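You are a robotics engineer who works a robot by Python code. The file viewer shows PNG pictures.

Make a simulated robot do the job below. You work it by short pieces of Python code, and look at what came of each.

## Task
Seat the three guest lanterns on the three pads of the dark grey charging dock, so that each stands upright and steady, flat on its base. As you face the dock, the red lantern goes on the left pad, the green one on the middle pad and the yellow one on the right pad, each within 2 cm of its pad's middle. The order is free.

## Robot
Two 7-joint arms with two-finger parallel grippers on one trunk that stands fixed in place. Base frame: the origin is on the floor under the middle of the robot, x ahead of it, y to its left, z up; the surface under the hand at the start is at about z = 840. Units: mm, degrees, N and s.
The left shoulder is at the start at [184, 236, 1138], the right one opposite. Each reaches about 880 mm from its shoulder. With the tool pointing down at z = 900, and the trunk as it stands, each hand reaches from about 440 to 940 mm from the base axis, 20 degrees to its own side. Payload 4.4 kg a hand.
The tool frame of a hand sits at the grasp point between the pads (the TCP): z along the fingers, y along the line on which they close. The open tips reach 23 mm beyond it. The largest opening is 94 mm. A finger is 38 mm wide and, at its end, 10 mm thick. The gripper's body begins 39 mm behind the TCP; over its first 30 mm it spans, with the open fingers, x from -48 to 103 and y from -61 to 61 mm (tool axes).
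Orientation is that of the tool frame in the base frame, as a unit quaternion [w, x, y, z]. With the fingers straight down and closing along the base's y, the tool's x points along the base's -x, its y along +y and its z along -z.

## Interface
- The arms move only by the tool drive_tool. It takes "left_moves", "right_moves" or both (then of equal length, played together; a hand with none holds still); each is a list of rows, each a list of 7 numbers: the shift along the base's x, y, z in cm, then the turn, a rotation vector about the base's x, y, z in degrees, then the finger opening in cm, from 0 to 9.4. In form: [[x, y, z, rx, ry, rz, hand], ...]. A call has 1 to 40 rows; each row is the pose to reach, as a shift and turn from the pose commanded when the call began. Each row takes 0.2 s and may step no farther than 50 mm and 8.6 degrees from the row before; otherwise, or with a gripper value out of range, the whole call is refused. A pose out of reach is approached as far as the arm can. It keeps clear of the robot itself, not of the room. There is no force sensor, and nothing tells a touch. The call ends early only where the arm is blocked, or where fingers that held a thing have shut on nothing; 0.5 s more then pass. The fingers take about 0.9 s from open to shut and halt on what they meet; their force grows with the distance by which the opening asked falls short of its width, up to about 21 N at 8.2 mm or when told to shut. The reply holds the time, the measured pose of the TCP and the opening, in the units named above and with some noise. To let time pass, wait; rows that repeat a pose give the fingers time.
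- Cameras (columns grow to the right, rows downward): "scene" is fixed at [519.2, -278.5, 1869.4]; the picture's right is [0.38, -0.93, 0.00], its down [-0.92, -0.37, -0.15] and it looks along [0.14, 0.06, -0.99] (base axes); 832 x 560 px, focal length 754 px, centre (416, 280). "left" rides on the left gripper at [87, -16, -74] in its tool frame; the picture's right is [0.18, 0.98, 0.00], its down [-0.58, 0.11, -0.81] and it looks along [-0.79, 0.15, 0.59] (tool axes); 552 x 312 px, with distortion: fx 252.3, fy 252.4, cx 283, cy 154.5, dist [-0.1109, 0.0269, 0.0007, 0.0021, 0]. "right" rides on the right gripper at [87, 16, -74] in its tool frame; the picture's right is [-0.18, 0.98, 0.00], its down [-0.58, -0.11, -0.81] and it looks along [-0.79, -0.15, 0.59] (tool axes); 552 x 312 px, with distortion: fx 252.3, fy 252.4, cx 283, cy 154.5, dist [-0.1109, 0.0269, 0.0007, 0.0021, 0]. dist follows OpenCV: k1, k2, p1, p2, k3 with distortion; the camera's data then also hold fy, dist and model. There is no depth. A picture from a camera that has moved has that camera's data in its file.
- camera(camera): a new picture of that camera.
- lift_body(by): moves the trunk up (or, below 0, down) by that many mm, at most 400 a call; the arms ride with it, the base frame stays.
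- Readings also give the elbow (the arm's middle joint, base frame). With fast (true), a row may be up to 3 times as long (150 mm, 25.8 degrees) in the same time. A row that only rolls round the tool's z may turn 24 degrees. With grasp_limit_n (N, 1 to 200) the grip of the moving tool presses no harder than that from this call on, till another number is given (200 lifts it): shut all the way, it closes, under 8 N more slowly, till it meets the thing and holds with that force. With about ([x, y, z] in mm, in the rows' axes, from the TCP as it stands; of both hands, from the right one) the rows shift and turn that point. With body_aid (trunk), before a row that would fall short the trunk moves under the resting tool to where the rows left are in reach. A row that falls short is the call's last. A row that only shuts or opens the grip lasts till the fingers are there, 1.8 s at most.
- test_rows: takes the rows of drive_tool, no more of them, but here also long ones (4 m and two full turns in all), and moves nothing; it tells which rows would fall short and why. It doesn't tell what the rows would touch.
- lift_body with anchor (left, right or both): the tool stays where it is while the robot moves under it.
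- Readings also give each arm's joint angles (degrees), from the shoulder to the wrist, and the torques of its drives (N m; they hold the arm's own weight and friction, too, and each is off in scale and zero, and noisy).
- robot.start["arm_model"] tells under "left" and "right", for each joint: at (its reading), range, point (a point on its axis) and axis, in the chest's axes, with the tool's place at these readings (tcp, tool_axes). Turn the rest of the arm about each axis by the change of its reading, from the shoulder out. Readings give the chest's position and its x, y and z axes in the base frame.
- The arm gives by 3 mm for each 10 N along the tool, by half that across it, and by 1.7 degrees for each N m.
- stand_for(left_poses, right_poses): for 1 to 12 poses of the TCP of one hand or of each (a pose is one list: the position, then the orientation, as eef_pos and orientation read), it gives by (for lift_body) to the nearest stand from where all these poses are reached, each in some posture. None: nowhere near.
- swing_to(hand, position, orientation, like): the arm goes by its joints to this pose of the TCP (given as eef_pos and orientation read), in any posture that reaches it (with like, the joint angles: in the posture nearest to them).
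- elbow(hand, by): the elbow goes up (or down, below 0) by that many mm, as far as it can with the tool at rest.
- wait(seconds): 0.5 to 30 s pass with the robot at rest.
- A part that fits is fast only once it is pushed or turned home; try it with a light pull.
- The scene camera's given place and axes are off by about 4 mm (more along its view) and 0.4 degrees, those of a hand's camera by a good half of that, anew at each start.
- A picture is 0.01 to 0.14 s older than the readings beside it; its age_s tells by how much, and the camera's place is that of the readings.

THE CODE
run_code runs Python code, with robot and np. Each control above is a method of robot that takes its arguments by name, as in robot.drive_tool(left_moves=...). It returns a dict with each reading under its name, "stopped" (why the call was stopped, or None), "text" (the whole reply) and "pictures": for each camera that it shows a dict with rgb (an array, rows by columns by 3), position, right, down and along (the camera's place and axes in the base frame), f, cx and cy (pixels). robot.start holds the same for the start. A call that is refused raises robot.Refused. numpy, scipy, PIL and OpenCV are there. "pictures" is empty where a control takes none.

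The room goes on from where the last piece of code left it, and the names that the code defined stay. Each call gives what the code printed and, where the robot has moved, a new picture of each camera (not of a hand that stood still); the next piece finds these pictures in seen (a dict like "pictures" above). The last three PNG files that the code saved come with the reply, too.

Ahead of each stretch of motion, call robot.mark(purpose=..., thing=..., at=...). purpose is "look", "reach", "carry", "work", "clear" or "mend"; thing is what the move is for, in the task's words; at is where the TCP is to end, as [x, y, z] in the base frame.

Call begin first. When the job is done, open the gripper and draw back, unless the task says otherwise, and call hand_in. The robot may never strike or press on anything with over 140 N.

Request:
begin()

```text
The code runs in /workdir/runs/start0.
clock: 0.0
left_eef_pos: [631.4, 73.9, 1121.7]
left_orientation: [0.0, -0.001, 1.0, 0.0]
left_width: 93.8
left_joint angles: [107.3, 51.4, -52.4, 103.0, 97.6, -109.2, 77.1]
left_joint torques: [26.31, 5.23, 9.44, -1.18, 0.39, 0.04, 0.39]
left_elbow: [529.4, 385.6, 1166.1]
right_eef_pos: [471.4, -367.7, 1153.8]
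right_orientation: [-0.001, 0.001, 1.0, 0.001]
right_width: 94.0
right_joint angles: [66.6, 119.4, -22.2, 127.9, -57.0, 91.1, -138.5]
right_joint torques: [7.41, 13.28, 7.39, -4.21, 0.07, 0.02, -0.01]
right_elbow: [195.7, -577.8, 1290.0]
trunk travel left (down, up): [-137.0, 251.0]
chest position: [136.6, 0.2, 1129.6]
chest axes: [[0.9141, 0.0, -0.4056], [0.0, 1.0, 0.0], [0.4056, 0.0, 0.9141]]
at 0 s; pictures: scene, right, left
```

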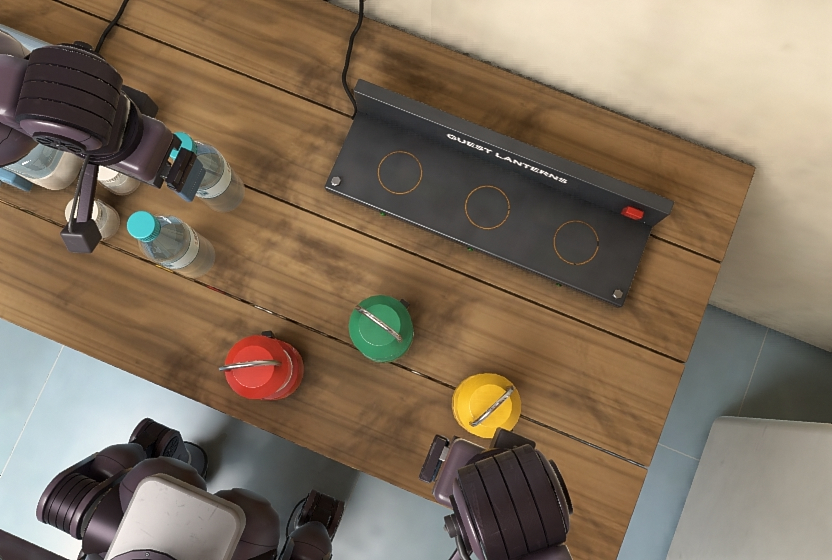

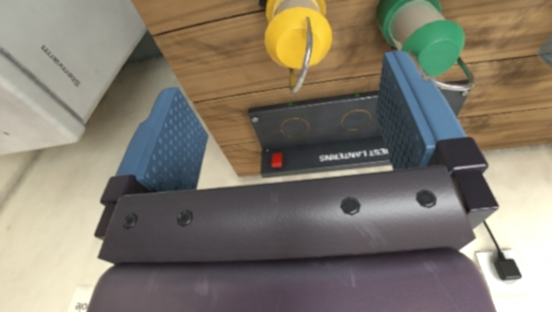

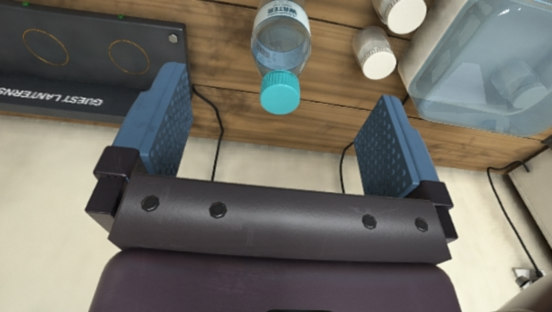

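```python
import numpy as np, cv2
from PIL import Image
S=robot.start
print(S.keys())
P=S['pictures']
for k,v in P.items():
    print(k,{a:(b if a!='rgb' else b.shape) for a,b in v.items()})
print(S['arm_model'])
def crop(rgb,x0,y0,x1,y1,s,name):
    im=Image.fromarray(rgb[y0:y1,x0:x1]).resize(((x1-x0)*s,(y1-y0)*s),Image.LANCZOS); im.save(name)
crop(P['scene']['rgb'],200,270,560,460,4,'a.png')
crop(P['scene']['rgb'],310,60,690,320,3,'b.png')
crop(P['right']['rgb'],230,0,500,180,5,'c.png')
```

```text
dict_keys(['stopped', 'text', 'clock', 'left_eef_pos', 'left_orientation', 'left_width', 'left_joint angles', 'left_joint torques', 'left_elbow', 'right_eef_pos', 'right_orientation', 'right_width', 'right_joint angles', 'right_joint torques', 'right_elbow', 'trunk travel left (down, up)', 'chest position', 'chest axes', 'pictures', 'arm_model'])
scene {'position': array([ 519.2, -278.5, 1869.4]), 'right': array([ 0.3751, -0.927 ,  0.    ]), 'down': array([-0.9167, -0.371 , -0.1485]), 'along': array([ 0.1376,  0.0557, -0.9889]), 'f': 753.5, 'cx': 416.0, 'cy': 280.0, 'age_s': 0.092, 'rgb': (560, 832, 3)}
right {'position': array([ 386. , -354.1, 1227.8]), 'right': array([1.846e-01, 9.828e-01, 5.000e-04]), 'down': array([ 0.5813, -0.1096,  0.8062]), 'along': array([ 0.7924, -0.1485, -0.5916]), 'f': 252.3, 'cx': 283.0, 'cy': 154.5, 'fy': 252.4, 'dist': array([-0.1109,  0.0269,  0.0007,  0.0021,  0.    ]), 'model': 'radial', 'age_s': 0.081, 'rgb': (312, 552, 3)}
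left {'position': array([ 546.2,   58. , 1195.9]), 'right': array([-1.867e-01,  9.824e-01, -5.000e-04]), 'down': array([0.5811, 0.1108, 0.8063]), 'along': array([ 0.7921,  0.1502, -0.5917]), 'f': 252.3, 'cx': 283.0, 'cy': 154.5, 'fy': 252.4, 'dist': array([-0.1109,  0.0269,  0.0007,  0.0021,  0.    ]), 'model': 'radial', 'age_s': 0.109, 'rgb': (312, 552, 3)}
{'left': {'at': [107.31, 51.45, -52.4, 103.03, 97.56, -109.19, 77.13], 'range': [[-66.0, 170.0], [-23.0, 147.0], [-147.0, 147.0], [2.0, 144.0], [-164.0, 164.0], [-115.0, 115.0], [-172.0, 172.0]], 'point': [[20.0, 170.8, 0.0], [40.9, 236.4, 27.1], [129.5, 288.6, 72.2], [344.0, 384.0, 192.9], [376.8, 290.6, 251.5], [390.9, 74.3, 342.4], [413.2, 74.3, 292.1]], 'axis': [[0.0, -0.9553, -0.2955], [-0.2976, -0.2821, 0.9121], [-0.7891, -0.4651, -0.4013], [0.5637, -0.2884, -0.774], [-0.06, 0.9203, -0.3866], [-0.8908, -0.2241, -0.3952], [-0.4056, 0.0004, 0.9141]], 'slides': [False, False, False, False, False, False, False], 'tcp': [456.6, 74.3, 194.3], 'tool_axes': [[-0.9141, -0.0014, -0.4056], [-0.0011, 1.0, -0.0009], [0.4056, -0.0004, -0.9141]]}, 'right': {'at': [66.62, 119.44, -22.23, 127.9, -57.05, 91.09, -138.51], 'range': [[-66.0, 170.0], [-23.0, 147.0], [-147.0, 147.0], [2.0, 144.0], [-164.0, 164.0], [-115.0, 115.0], [-172.0, 172.0]], 'point': [[20.0, -170.8, 0.0], [40.1, -240.9, 12.6], [18.2, -343.0, 54.1], [-10.5, -576.9, 172.9], [73.3, -524.0, 231.2], [232.5, -368.5, 306.9], [254.8, -368.4, 256.6]], 'axis': [[0.0, -0.9553, 0.2955], [-0.3969, -0.2712, -0.8769], [-0.1948, -0.9087, 0.3693], [-0.6801, 0.3964, 0.6167], [0.6773, 0.6615, 0.3218], [-0.6053, 0.7498, -0.2674], [0.4052, 0.0011, -0.9142]], 'slides': [False, False, False, False, False, False, False], 'tcp': [298.1, -368.3, 158.8], 'tool_axes': [[-0.9142, 0.0011,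 -0.4052], [0.0005, 1.0, 0.0014], [0.4052, 0.0011, -0.9142]]}}
at 0 s; pictures: a.png, b.png, c.png
```

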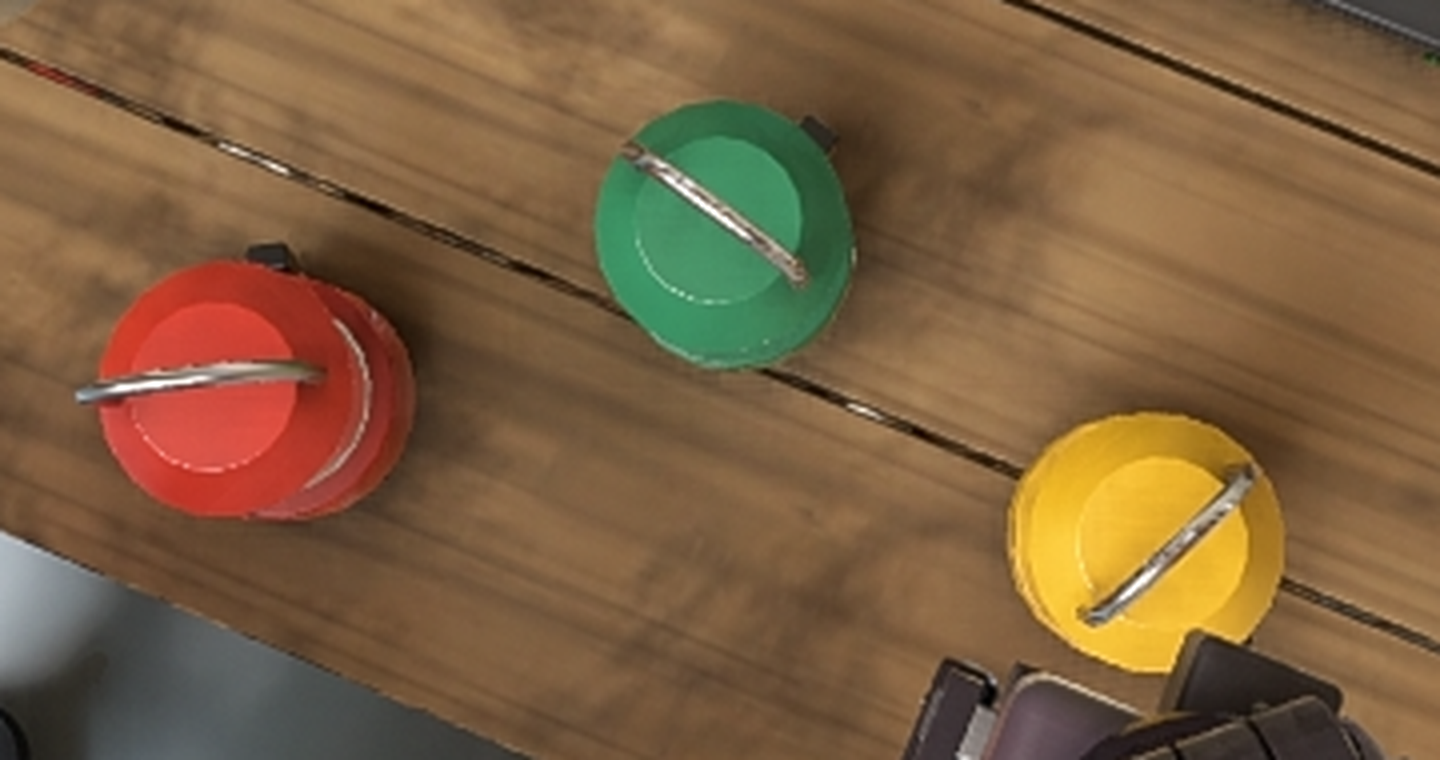

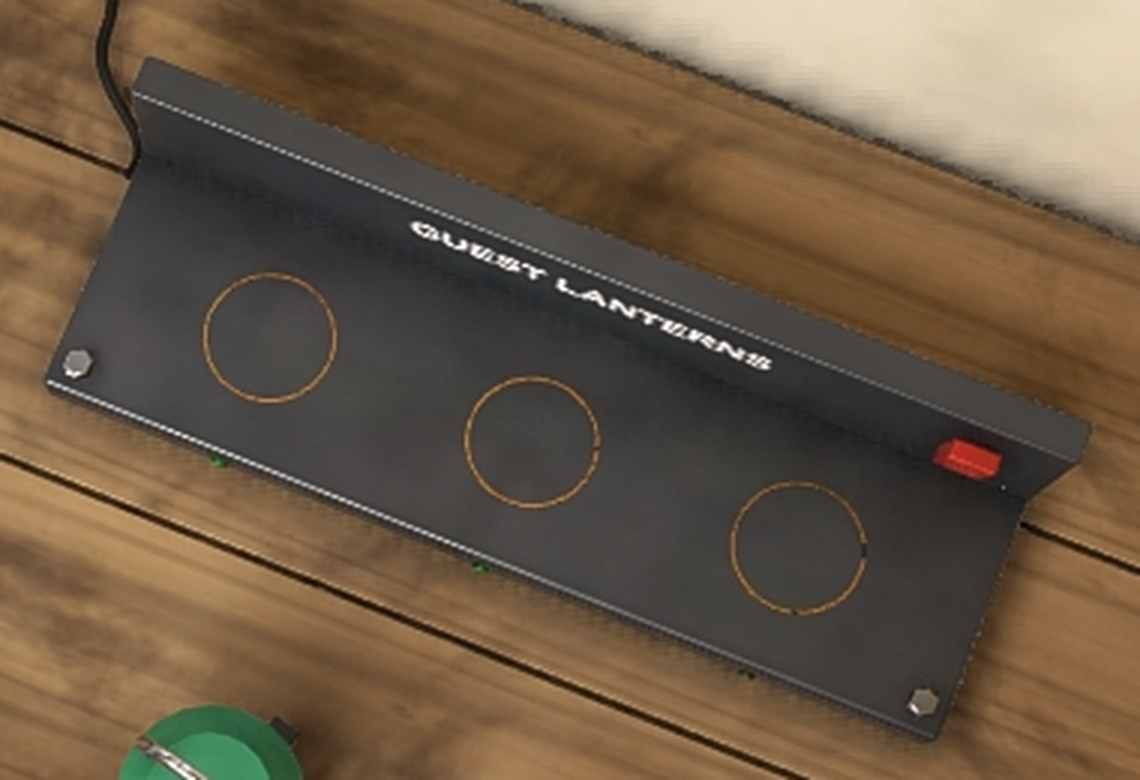

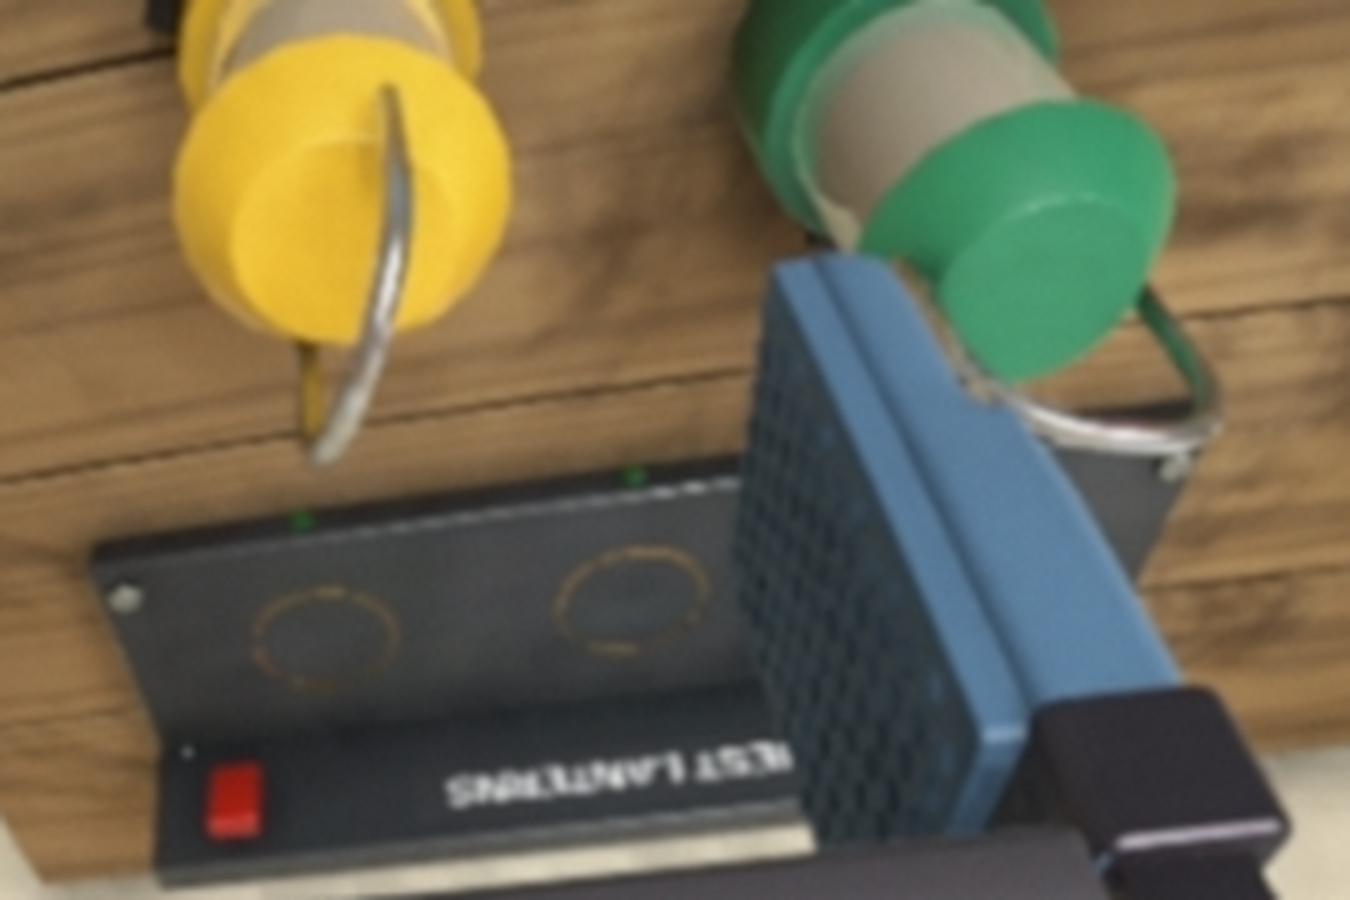

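```python
def ray(c,u,v):
    if 'dist' in c:
        K=np.array([[c['f'],0,c['cx']],[0,c['fy'],c['cy']],[0,0,1]])
        p=cv2.undistortPointsIter(np.array([[[u,v]]],float),K,np.array(c['dist']),None,None,(3,100,1e-9))[0,0]
    else:
        p=[(u-c['cx'])/c['f'],(v-c['cy'])/c['f']]
    d=np.array(c['right'])*p[0]+np.array(c['down'])*p[1]+np.array(c['along'])
    return np.array(c['position'],float),d/np.linalg.norm(d)
def proj(c,X):
    X=np.atleast_2d(X)-c['position']
    x=X@c['right']/(X@c['along']); y=X@c['down']/(X@c['along'])
    if 'dist' in c:
        k1,k2,p1,p2,k3=c['dist']; r2=x*x+y*y; k=1+k1*r2+k2*r2**2+k3*r2**3
        x,y=x*k+2*p1*x*y+p2*(r2+2*x*x), y*k+p1*(r2+2*y*y)+2*p2*x*y
    return np.stack([c['f']*x+c['cx'],c.get('fy',c['f'])*y+c['cy']],1)
def onz(c,u,v,z):
    o,d=ray(c,u,v); return o+d*(z-o[2])/d[2]
def tri(*obs):
    A=np.zeros((3,3));b=np.zeros(3);R=[]
    for c,u,v in obs:
        o,d=ray(c,u,v);M=np.eye(3)-np.outer(d,d);A+=M;b+=M@o;R.append((o,M))
    X=np.linalg.solve(A,b); return X.round(1),[round(float(np.linalg.norm(M@(X-o))),1) for o,M in R]
np.set_printoptions(suppress=True,precision=2)
sc,rc,lc=P['scene'],P['right'],P['left']
A=lambda x,y:(sc,200+(x+.5)/4-.5,270+(y+.5)/4-.5)
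B=lambda x,y:(sc,310+(x+.5)/3-.5,60+(y+.5)/3-.5)
C=lambda x,y:(rc,230+(x+.5)/5-.5,(y+.5)/5-.5)
print('padR',tri(B(798,547),C(326,640)))
print('padM',tri(B(532,441),C(632,601)), tri(B(532,441),(lc,46,47)))
print('padL',tri(B(270,338),(lc,129,57)))
print('boltR',tri(B(923,701),C(123,597)))
print('boltL',tri(B(77,361),C(1175,463)),tri(B(77,361),(lc,173,38.5)))
print('switch',tri(B(972,457),C(235,800)))
print('back top R front',tri(B(1080,460),C(160,885)))
print('ycap',tri(A(1163,541),C(345,243)))
print('gcap',tri(A(718,219),C(1045,285)))
print('y handle', tri(A(1247,475),C(320,455)), tri(A(1090,615),C(398,170)), tri(A(1085,612),C(388,90)))
print('g handle', tri(A(630,150),C(1205,425)))
crop(lc['rgb'],0,0,320,170,4,'c.png')
```

```text
padR (array([ 791. , -404.1,  856.5]), [0.3, 0.3])
padM (array([ 791.9, -273.2,  855. ]), [0.7, 0.7]) (array([ 795. , -273. ,  851.7]), [2.1, 2.1])
padL (array([ 795. , -141.8,  852.2]), [2.3, 2.3])
boltR (array([ 744.5, -481.2,  860.7]), [0.7, 0.7])
boltL (array([747.3, -64.2, 856.9]), [1.3, 1.3]) (array([749.5, -64.4, 858.9]), [2.1, 2.1])
switch (array([ 847.3, -456.1,  895.9]), [0.6, 0.6])
back top R front (array([ 849.8, -490.9,  935.9]), [1.3, 1.3])
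ycap (array([ 539.4, -365.1,  968. ]), [0.0, 0.0])
gcap (array([ 576.8, -205.2,  968.5]), [2.2, 2.2])
y handle (array([ 564.5, -376.1, 1009.5]), [0.3, 0.3]) (array([ 511.6, -351.4,  991.5]), [0.4, 0.4]) (array([ 511.4, -351.8,  957.4]), [0.3, 0.3])
g handle (array([ 585. , -180.5, 1011.5]), [1.3, 1.3])
at 0 s; pictures: c.png
```

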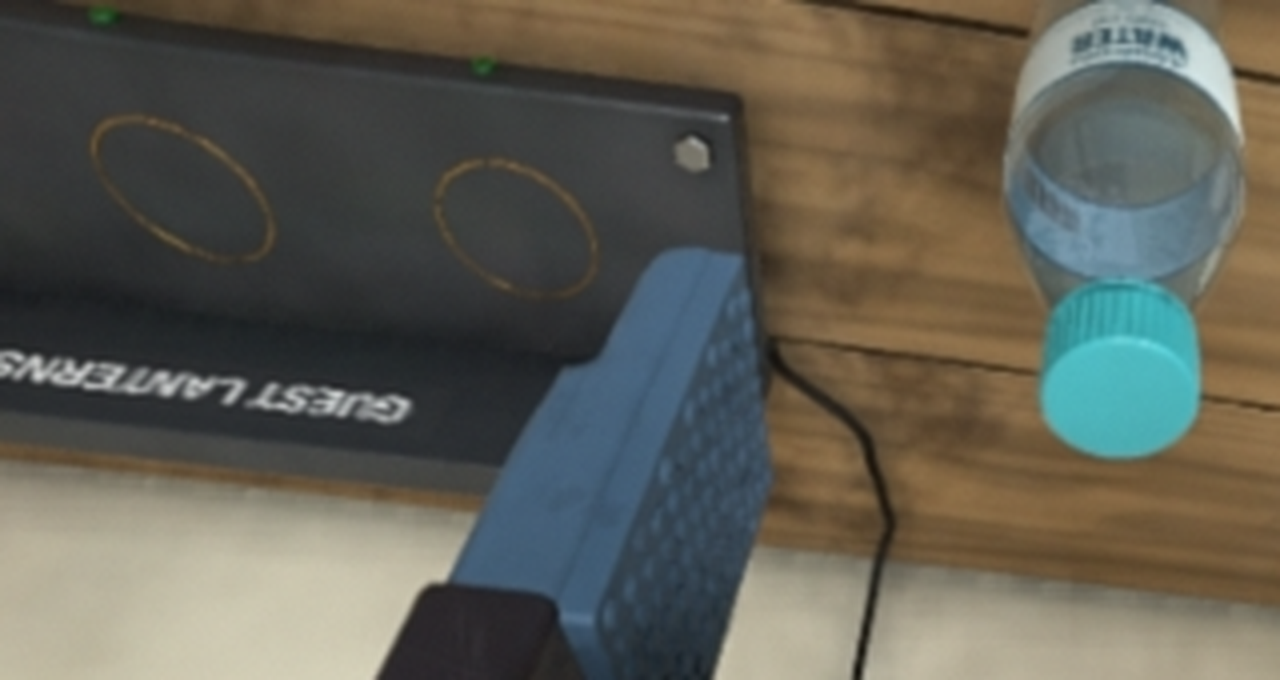

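```python
def avg(cam,n=6):
    ps=[robot.camera(camera=cam)['pictures'][cam] for _ in range(n)]
    c=dict(ps[-1]); c['rgb']=np.mean([p['rgb'] for p in ps],0).round().astype(np.uint8)
    for k in ('position','right','down','along'): c[k]=np.mean([p[k] for p in ps],0)
    return c
sc0=avg('scene'); rc0=avg('right')
def onplane(obs,p0,n):
    o,d=ray(*obs); return o+d*((p0-o)@n)/(d@n)
for nm,cap,h1,h2 in [('red',(213,386),(85,395),(300,371)),('green',(718,219),(630,150),(800,276)),('yellow',(1163,541),(1247,477),(1092,618))]:
    c=onz(*A(*cap),968); a=onz(*A(*h1),1008); b=onz(*A(*h2),1008)
    print(nm,c,a,b,(a+b)/2,np.linalg.norm(a-b),np.degrees(np.arctan2(*(b-a)[[1,0]])))
g=np.array([576.8,-205.2,968]); t=np.radians(75.4); u=np.array([np.cos(t),np.sin(t),0]); n=np.array([-u[1],u[0],0])
for p in [(1145,295),(1205,395),(1205,425),(1150,440),(1100,437),(1050,422),(1000,395),(905,268)]:
    X=onplane(C(*p),g,n); print(p,round((X-g)@u,1),X[2].round(1))
print('rim',np.linalg.norm(onz(*A(1155,410),952)-onz(*A(1155,672),952)))
print('bottle',tri((sc,141,225),(lc,280,98.5)))
crop(sc0['rgb'],205,315,325,415,8,'a.png');crop(sc0['rgb'],330,280,450,380,8,'b.png');crop(rc0['rgb'],240,0,500,110,5,'c.png')
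```

```text
red [475.84 -86.74 968.  ] [ 461.8   -62.58 1008.  ] [ 490.92 -116.47 1008.  ] [ 476.36  -89.53 1008.  ] 61.24924818489565 -61.613237800876085
green [ 578.16 -206.93  968.  ] [ 584.43 -179.06 1008.  ] [ 569.25 -238.05 1008.  ] [ 576.84 -208.55 1008.  ] 60.91268641529477 -104.43512786726531
yellow [ 539.39 -365.02  968.  ] [ 564.06 -376.75 1008.  ] [ 511.11 -350.41 1008.  ] [ 537.59 -363.58 1008.  ] 59.142819817333624 153.55194174042046
(1145, 295) 31.0 964.6
(1205, 395) 27.0 1004.2
(1205, 425) 21.2 1015.5
(1150, 440) 4.1 1022.8
(1100, 437) -8.1 1023.5
(1050, 422) -18.3 1020.0
(1000, 395) -26.7 1012.2
(905, 268) -32.3 964.8
rim 77.64614891768395
bottle (array([ 574.7,   49. , 1149.9]), [17.1, 17.1])
at 0 s; pictures: a.png, b.png, c.png
```

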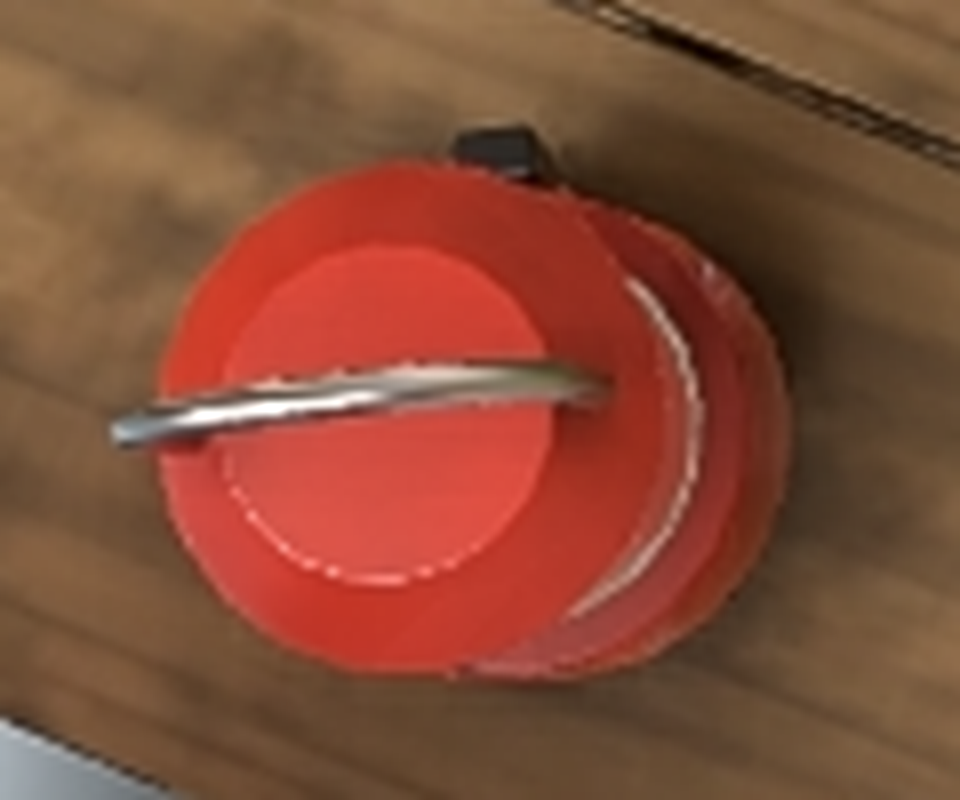

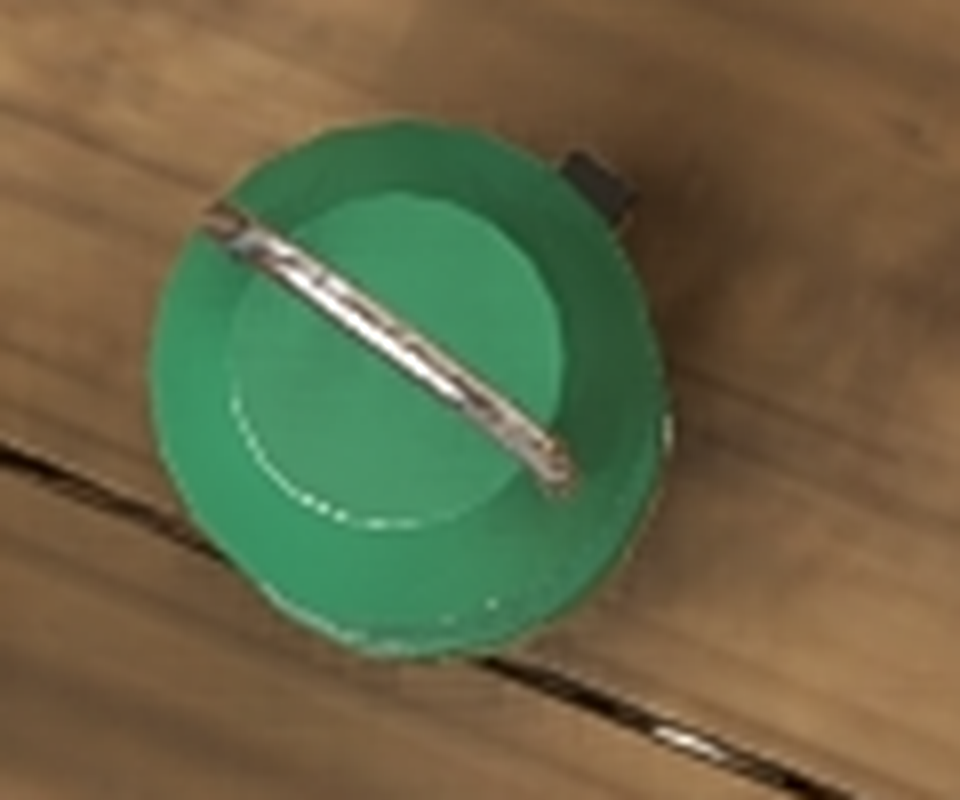

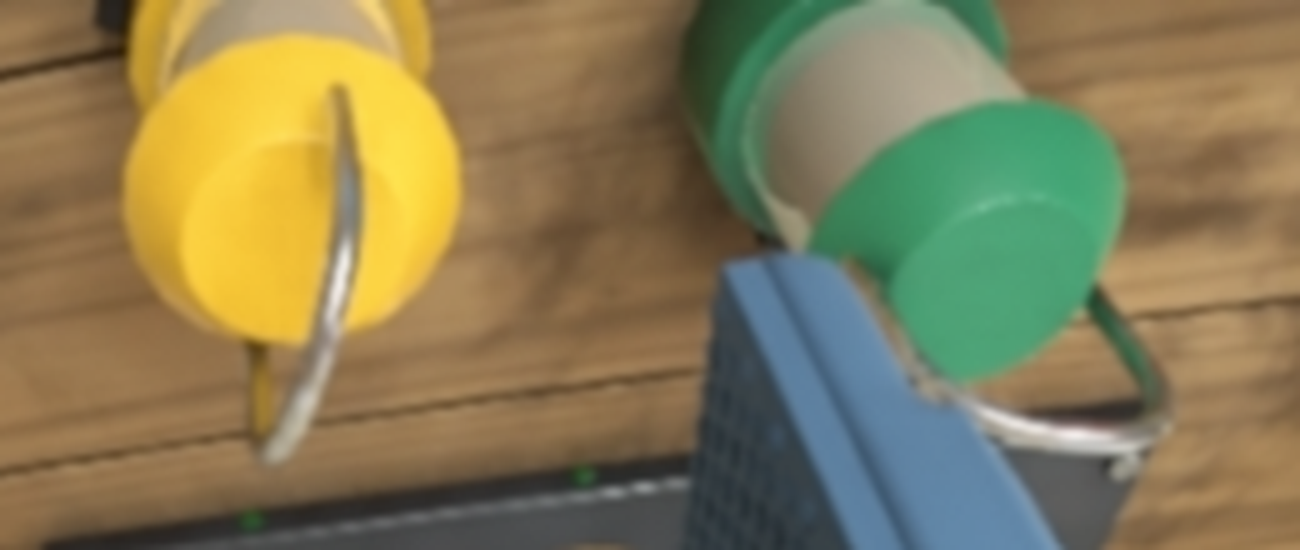

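```python
L=lambda x,y:(lc,(x+.5)/4-.5,(y+.5)/4-.5)
for top,bot in [(L(722,118),L(726,94)),(L(600,99),L(603,74)),(C(480,508),C(477,488)),(C(700,487),C(700,462)),(C(98,568),C(97,545))]:
    T=onz(*top,854); Bt=onplane(bot,T,np.array([1,0,0.])); print(T,Bt)
print('bottle',tri((sc,181,147),(lc,280,98.5)), onz(sc,141,225,1030))
print('table corner',tri((sc,756,165),C(45,884)))
from scipy.spatial.transform import Rotation as Rot
from scipy.interpolate import BSpline
R0=Rot.from_quat([0,1,0,0])
def q2R(q): return Rot.from_quat([q[1],q[2],q[3],q[0]])
cmd={h:dict(p=np.array(S[h+'_eef_pos'],float),yaw=0.,w=94.) for h in('left','right')}
def path(h,ctrl,yaw=None,w=None,v=30,yawspan=(0,1),wspan=(0,1),n=None):
    c=cmd[h]; pts=np.array([c['p']]+[np.array(p,float) for p in ctrl])
    yaw=c['yaw'] if yaw is None else yaw; w=c['w'] if w is None else w
    k=min(2,len(pts)-1); kn=np.r_[[0]*k,np.linspace(0,1,len(pts)-k+1),[1]*k]
    X=BSpline(kn,pts,k)(np.linspace(0,1,600)); s=np.r_[0,np.cumsum(np.linalg.norm(np.diff(X,axis=0),axis=1))]
    N=n or 3
    while True:
        t=np.arange(1,N+1)/N; f=.5-.5*np.cos(np.pi*t)
        Q=np.stack([np.interp(f*s[-1],s,X[:,i]) for i in range(3)],1)-c['p']
        fy=np.clip((t-yawspan[0])/(yawspan[1]-yawspan[0]),0,1); fy=.5*fy+.5*(.5-.5*np.cos(np.pi*fy))
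        Y=fy*(yaw-c['yaw']); W=c['w']+(w-c['w'])*np.clip((t-wspan[0])/(wspan[1]-wspan[0]),0,1)
        if np.linalg.norm(np.diff(np.r_[[[0,0,0]],Q],axis=0),axis=1).max()<=v and np.abs(np.diff(np.r_[0,Y])).max()<=8.3: break
        N+=1
    rows=[[*(q/10).tolist(),0,0,float(y),float(x/10)] for q,y,x in zip(Q,Y,W)]
    return rows,dict(p=pts[-1],yaw=yaw,w=w)
def show(r,h):
    print(r['stopped'],r['clock'],r[h+'_eef_pos'],(q2R(r[h+'_orientation'])*R0.inv()).as_rotvec(degrees=True),r[h+'_width'],'\n q',r[h+'_joint angles'],'\n tq',r[h+'_joint torques'],'elbow',r[h+'_elbow'])
def go(h,*a,**k):
    rows,c=path(h,*a,**k); r=robot.drive_tool(**{h+'_moves':rows}); cmd[h]=c; show(r,h)
    if r['stopped']: print(r['text'])
    return r
def test(h,poses):
    c=cmd[h]; rows=[[*((np.array(p[:3])-c['p'])/10).tolist(),0,0,p[3]-c['yaw'],5] for p in poses]
    print(robot.test_rows(**{h+'_moves':rows})['text'])
seq=[(539,-365,1070,-26.5),(539,-365,1014,-26.5),(539,-365,1065,-26.5),(792,-404,1065,-26.5),(792,-404,1028,-26.5),(792,-404,1090,-26.5),(577,-206,1080,75.5),(577,-206,1014,75.5),(577,-206,1065,75.5),(792,-273,1065,20),(792,-273,1028,20),(792,-273,1090,20)]
red=[(476,-87,1080,-61.6),(476,-87,1014,-61.6),(476,-87,1065,-61.6),(792,-142,1065,-30),(792,-142,1028,-30),(792,-142,1100,-30)]
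test('right',seq); test('right',seq+red); test('left',red)
```

```text
[738.37 -53.18 854.  ] [738.37 -56.31 836.86]
[737.17 -95.82 854.  ] [ 737.17 -100.81  836.33]
[ 728.91 -333.58  854.  ] [ 728.91 -333.52  842.23]
[ 732.67 -248.51  854.  ] [ 732.67 -245.49  839.74]
[ 732.68 -489.81  854.  ] [ 732.68 -491.45  840.02]
bottle (array([ 677.6,   78. , 1040.7]), [3.2, 3.2]) [ 577.23   82.9  1030.  ]
table corner (array([ 998.1, -605.6,  834. ]), [0.8, 0.8])
right hand would fall short: row 7, 8, 9, 10 (row 7: joint 6, 7 at its end (1 is at the shoulder); short by 64.0 mm and 22.0 degrees; another posture of the arm reaches the last pose; with body_aid the robot looks for a place from which the rows are in reach)
right hand would fall short: row 7, 8, 9, 10 (row 7: joint 6, 7 at its end (1 is at the shoulder); short by 64.0 mm and 22.0 degrees; another posture of the arm reaches the last pose; with body_aid the robot looks for a place from which the rows are in reach)
left hand would fall short: row 4, 5, 6 (row 4: the arm would meet the robot's body; short by 8.0 mm and 1.0 degrees; the last pose is in reach with the trunk moved by -50.0 mm; with body_aid the robot looks for a place from which the rows are in reach)
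at 0 s; pictures: scene
```

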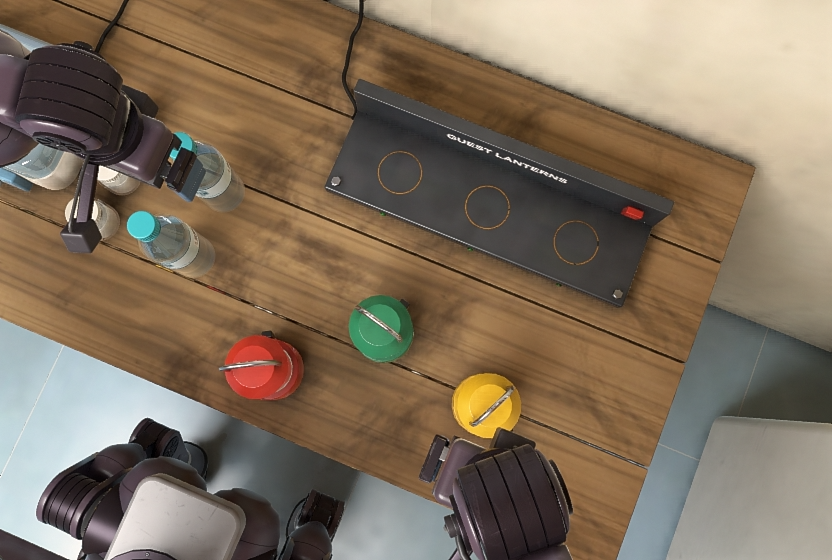

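```python
for yy,gy,ry in [(-26.5,-104.5,-61.6),(-26.5,-60,-61.6),(-40,-50,-40),(-26.5,-40,-30)]:
    seq=[(539,-365,1070,-26.5),(539,-365,1014,-26.5),(539,-365,1065,-26.5),(792,-404,1065,yy),(792,-404,1028,yy),(792,-404,1090,yy),(577,-206,1080,-104.5),(577,-206,1014,-104.5),(577,-206,1065,-104.5),(792,-273,1065,gy),(792,-273,1028,gy),(792,-273,1090,gy)]
    red=[(476,-87,1080,-61.6),(476,-87,1014,-61.6),(476,-87,1065,-61.6),(792,-142,1065,ry),(792,-142,1028,ry),(792,-142,1100,ry),(620,-280,1150,ry)]
    print(yy,gy,ry); test('right',seq+red)
```

```text
-26.5 -104.5 -61.6
every row is in reach
-26.5 -60 -61.6
every row is in reach
-40 -50 -40
every row is in reach
-26.5 -40 -30
every row is in reach
at 0 s; pictures: scene
```

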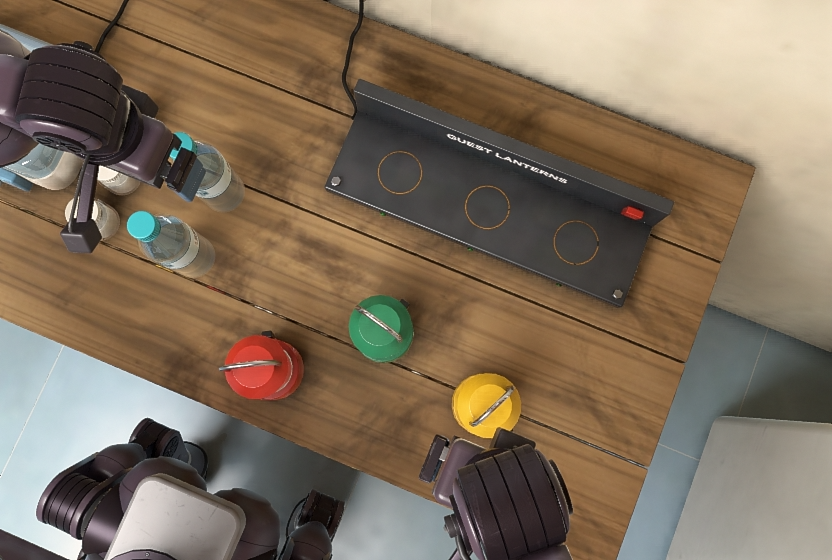

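```python
robot.mark(purpose='reach',thing='yellow lantern',at=[539,-365,1014])
r=go('right',[(539,-365,1110),(539,-365,1055)],yaw=-26.5,w=50,v=35)
```

```text
None 1.7 [539.4, -365.9, 1054.3] [ -0.12   0.12 -26.6 ] 49.9 
 q [59.9, 99.0, -23.5, 123.8, -76.7, 93.6, -106.4] 
 tq [11.34, 16.4, 9.36, -1.77, 0.16, -0.03, -0.06] elbow [280.1, -596.6, 1185.5]
at 2 s; pictures: scene, right
```

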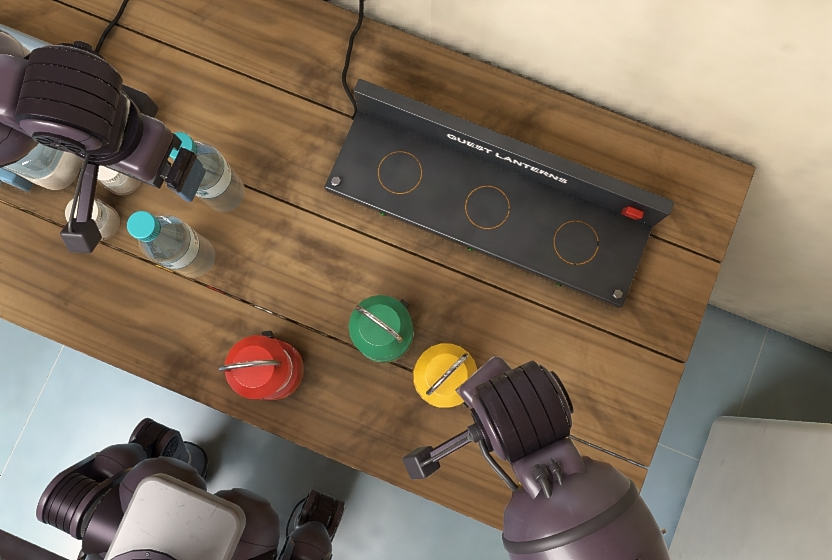

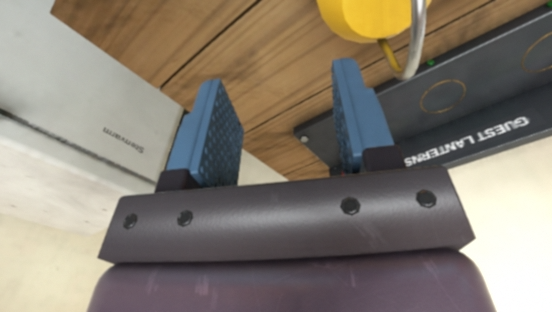

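```python
sc1=avg('scene'); rc1=avg('right')
print(np.abs(sc1['rgb'].astype(int)-seen['scene']['rgb'])[340:410,410:480].mean(), np.abs(sc1['rgb'].astype(int)-sc0['rgb'])[295:362,348:412].mean())
crop(sc1['rgb'],340,285,500,420,7,'a.png'); crop(rc1['rgb'],260,0,552,180,4,'c.png')
print(rc1['position'])
```

```text
0.6228571428571429 1.5662313432835822
[ 469.2 -312.7 1128.1]
at 2 s; pictures: a.png, c.png
```

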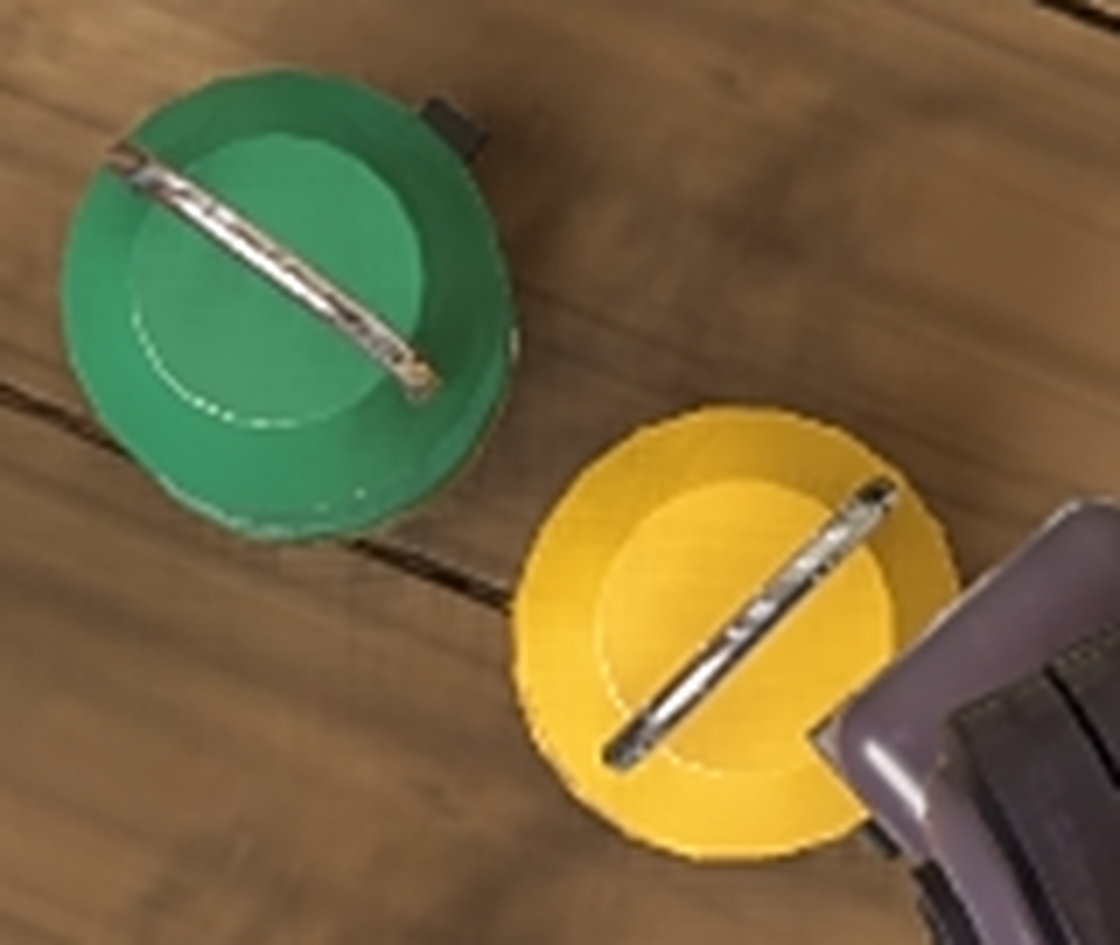

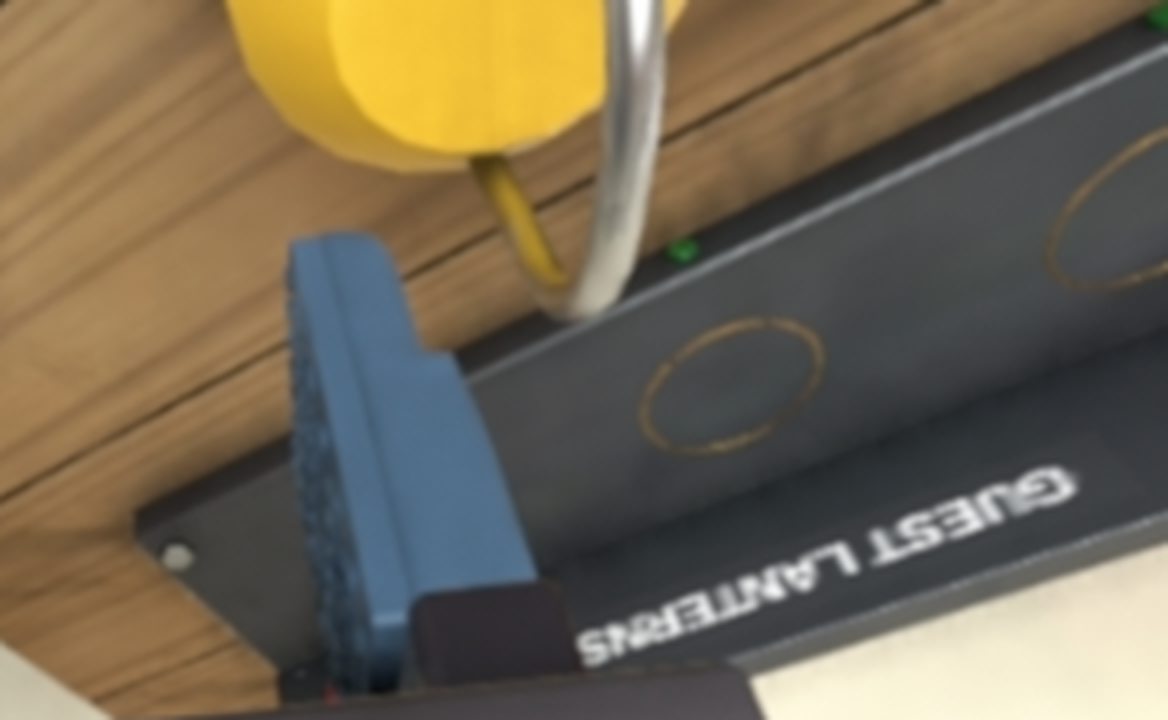

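```python
A1=lambda x,y:(sc1,340+(x+.5)/7-.5,285+(y+.5)/7-.5)
C1=lambda x,y:(rc1,260+(x+.5)/4-.5,(y+.5)/4-.5)
c=onz(*A1(744,627),968); a=onz(*A1(877,493),1008); b=onz(*A1(620,755),1008)
print(c,a,b,(a+b)/2,np.degrees(np.arctan2(*(a-b)[[1,0]])))
print(tri(A1(877,493),C1(560,292)))
print('padR',tri(B(798,547),C1(732,385)),tri(B(798,547),C1(732,385),C(326,640)),'bolt',tri(B(923,701),C1(177,556)))
t=np.radians(-22.5); u=np.array([np.cos(t),np.sin(t),0]); n=np.array([-u[1],u[0],0])
for p in [(485,160),(555,285),(585,305),(615,250),(632,120),(635,10)]:
    X=onplane(C1(*p),c,n); print(p,round((X-c)@u,1),X[2].round(1))
for p in [(330,20),(365,105),(460,153),(550,137),(680,15)]:
    X=onz(*C1(*p),968); print(X,np.linalg.norm(X-c))
for top,bot in [(C1(790,222),C1(783,182)),(C1(1000,122),C1(985,78)),(C1(137,535),C1(135,510))]:
    T=onz(*top,855); Bt=onplane(bot,T,np.array([1,0,0.])); print(T,Bt)
```

```text
[ 553.14 -303.    968.  ] [ 579.86 -313.98 1008.  ] [ 525.05 -290.93 1008.  ] [ 552.45 -302.45 1008.  ] -22.800581664928508
(array([ 580. , -312.4, 1004.4]), [1.7, 1.7])
padR (array([ 753. , -335.9,  915. ]), [63.9, 63.9]) (array([ 746. , -356.6,  912.7]), [49.0, 81.8, 42.1]) bolt (array([ 745.4, -480. ,  859.1]), [0.9, 0.9])
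(485, 160) 23.9 972.0
(555, 285) 21.0 1010.8
(585, 305) 15.6 1022.4
(615, 250) 2.7 1029.2
(632, 120) -12.9 1028.7
(635, 10) -23.1 1025.9
[ 541.79 -322.85  968.  ] 22.860156265599024
[ 557.22 -324.56  968.  ] 21.93700457144889
[ 574.22 -315.15  968.  ] 24.3307363676684
[ 580.23 -301.53  968.  ] 27.13378055505619
[ 572.04 -278.03  968.  ] 31.316965034068453
[ 729.34 -239.51  855.  ] [ 729.34 -234.16  836.89]
[ 729.24 -181.32  855.  ] [ 729.24 -175.35  834.93]
[ 728.82 -487.33  855.  ] [ 728.82 -487.9   840.82]
at 2 s; pictures: none, as the robot has not moved
```

```python
print('padM',tri(B(532,441),C1(732,385)))
robot.mark(purpose='reach',thing='yellow lantern',at=[553,-302,1015])
r=go('right',[(542,-352,1073),(553,-301.5,1075),(553,-301.5,1015)],yaw=-22.7,v=28)
```

```text
padM (array([ 791.9, -271. ,  853.9]), [2.9, 2.9])
None 3.6 [553.2, -301.6, 1015.8] [ -0.12   0.12 -22.84] 49.9 
 q [66.7, 84.0, -29.6, 125.9, -85.4, 99.7, -98.7] 
 tq [13.54, 14.01, 8.76, -0.38, -0.01, -0.07, -0.02] elbow [349.3, -575.0, 1118.1]
at 4 s; pictures: scene, right
```

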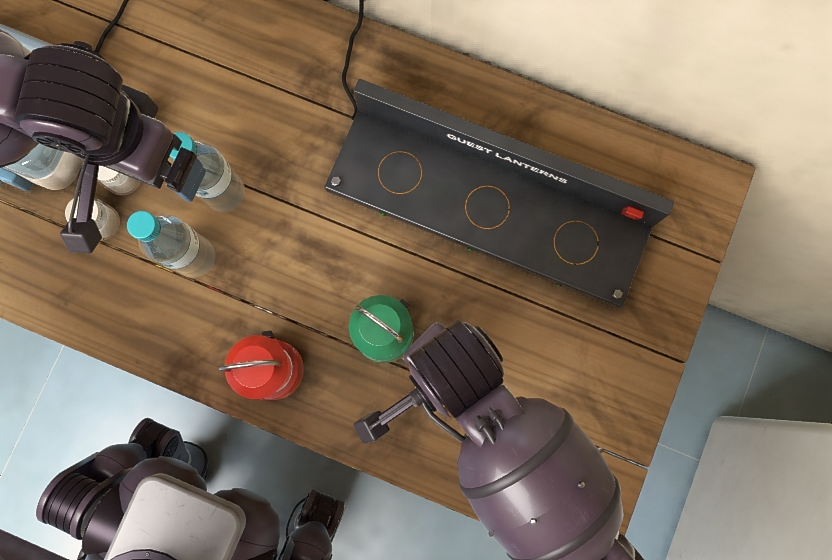

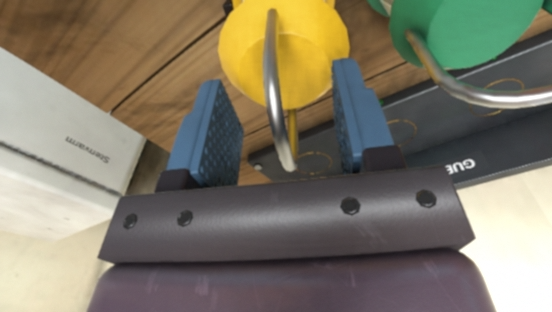

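```python
def model(c,yaw,dz=0):
    t=np.radians(yaw); u=np.array([np.cos(t),np.sin(t),0]); c=np.array([c[0],c[1],dz]); ez=np.array([0,0,1.])
    a=np.linspace(0,2*np.pi,60); circ=lambda r,z:c+np.c_[r*np.cos(a),r*np.sin(a),np.full(60,z)]
    h=np.linspace(0,np.pi,25); H=[c+u*31+ez*957]+[c+u*31*np.cos(x)+ez*(1000+21*np.sin(x)) for x in h]+[c-u*31+ez*957]
    return [circ(25,968),circ(39,950),circ(41,839),np.array(H)]
def overlay(c,curves,box,s,name):
    x0,y0,x1,y1=box
    im=np.array(Image.fromarray(c['rgb'][y0:y1,x0:x1]).resize(((x1-x0)*s,(y1-y0)*s),Image.LANCZOS))
    for X in curves:
        p=(proj(c,X)-[x0,y0]+.5)*s-.5
        cv2.polylines(im,[p.round().astype(np.int32)],False,(255,0,255),1,cv2.LINE_AA)
    Image.fromarray(im).save(name)
overlay(seen['right'],model(r['right_eef_pos'],-22.8),(160,0,420,200),4,'a.png')
def tq(n=8):
    return np.mean([robot.camera(camera='right')['right_joint torques'] for _ in range(n)],0)
try: print(tq())
except Exception as e: print('x',e)
```

```text
x 'right_joint torques'
at 4 s; pictures: a.png
```

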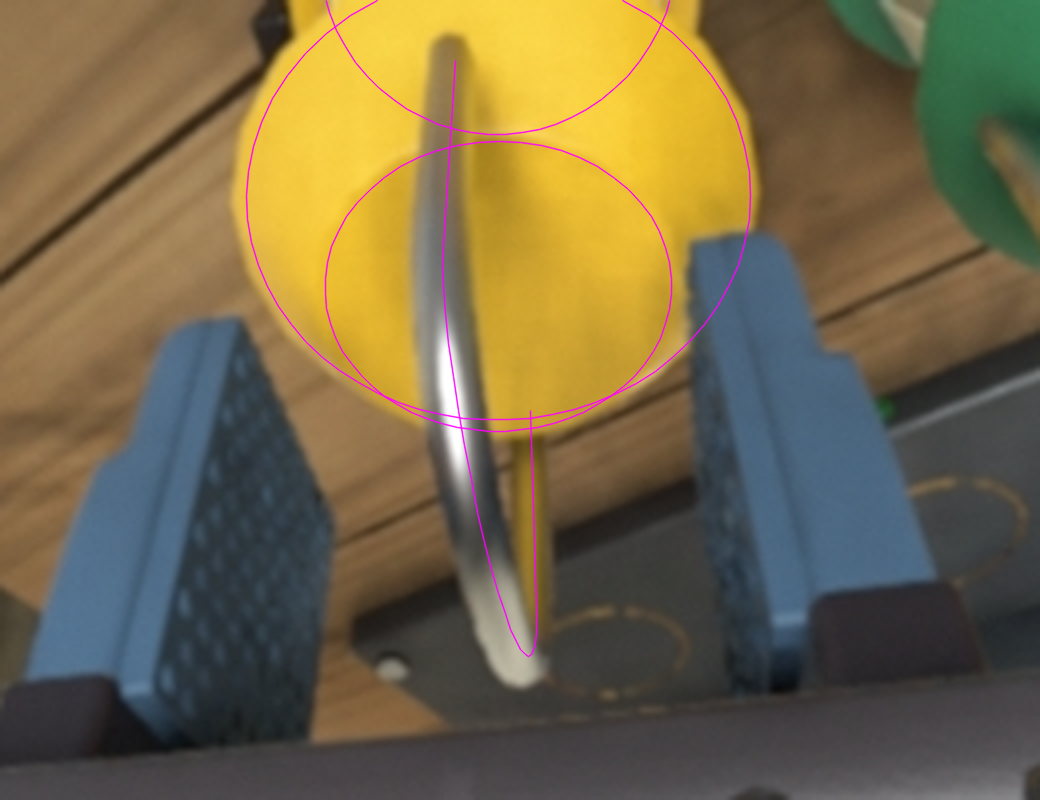

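```python
def grip(h,w):
    r=robot.drive_tool(**{h+'_moves':[[0,0,0,0,0,0,w/10]]}); cmd[h]['w']=w; show(r,h); return r
rc2=seen['right']
r=grip('right',0)
```

```text
None 4.7 [553.4, -302.0, 1014.6] [ -0.12   0.12 -22.96] 5.8 
 q [66.7, 84.0, -29.6, 125.9, -85.5, 99.7, -98.7] 
 tq [14.38, 13.54, 8.84, -0.46, 0.05, 0.09, -0.03] elbow [348.8, -574.7, 1116.0]
at 5 s; pictures: scene, right
```

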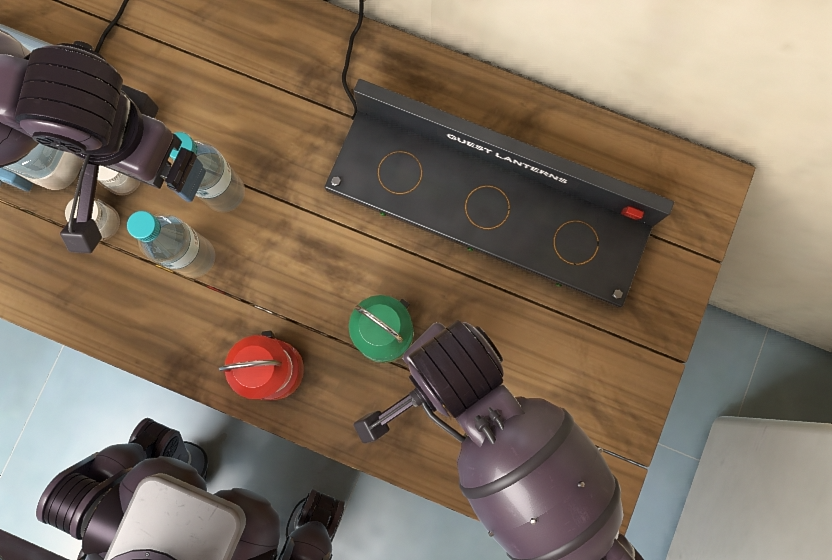

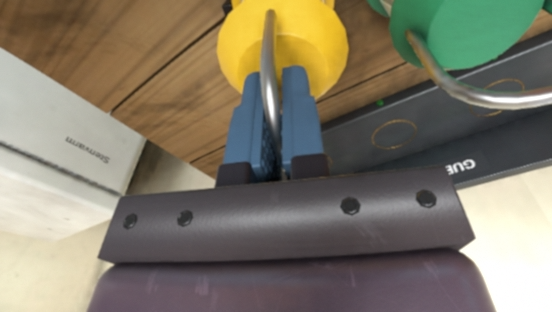

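```python
rcY=seen['right']
robot.mark(purpose='carry',thing='yellow lantern',at=[792,-403.5,1030])
r=go('right',[(553,-301.5,1072),(792,-403.5,1082),(792,-403.5,1048)],v=32)
im=np.hstack([rcY['rgb'][0:200,190:380],r['pictures']['right']['rgb'][0:200,190:380]]) if 'right' in r['pictures'] else None
if im is None:
    im=np.hstack([rcY['rgb'][0:200,190:380],robot.camera(camera='right')['pictures']['right']['rgb'][0:200,190:380]])
crop(im,0,0,380,200,4,'a.png')
```

```text
None 8.1 [792.7, -404.3, 1048.8] [  0.23  -0.12 -22.84] 5.8 
 q [94.1, 67.7, -50.3, 66.6, -96.0, 102.4, -137.6] 
 tq [24.4, 12.58, 9.47, 1.06, 0.09, 0.04, -0.07] elbow [463.3, -486.5, 1139.0]
at 8 s; pictures: scene, right, a.png
```

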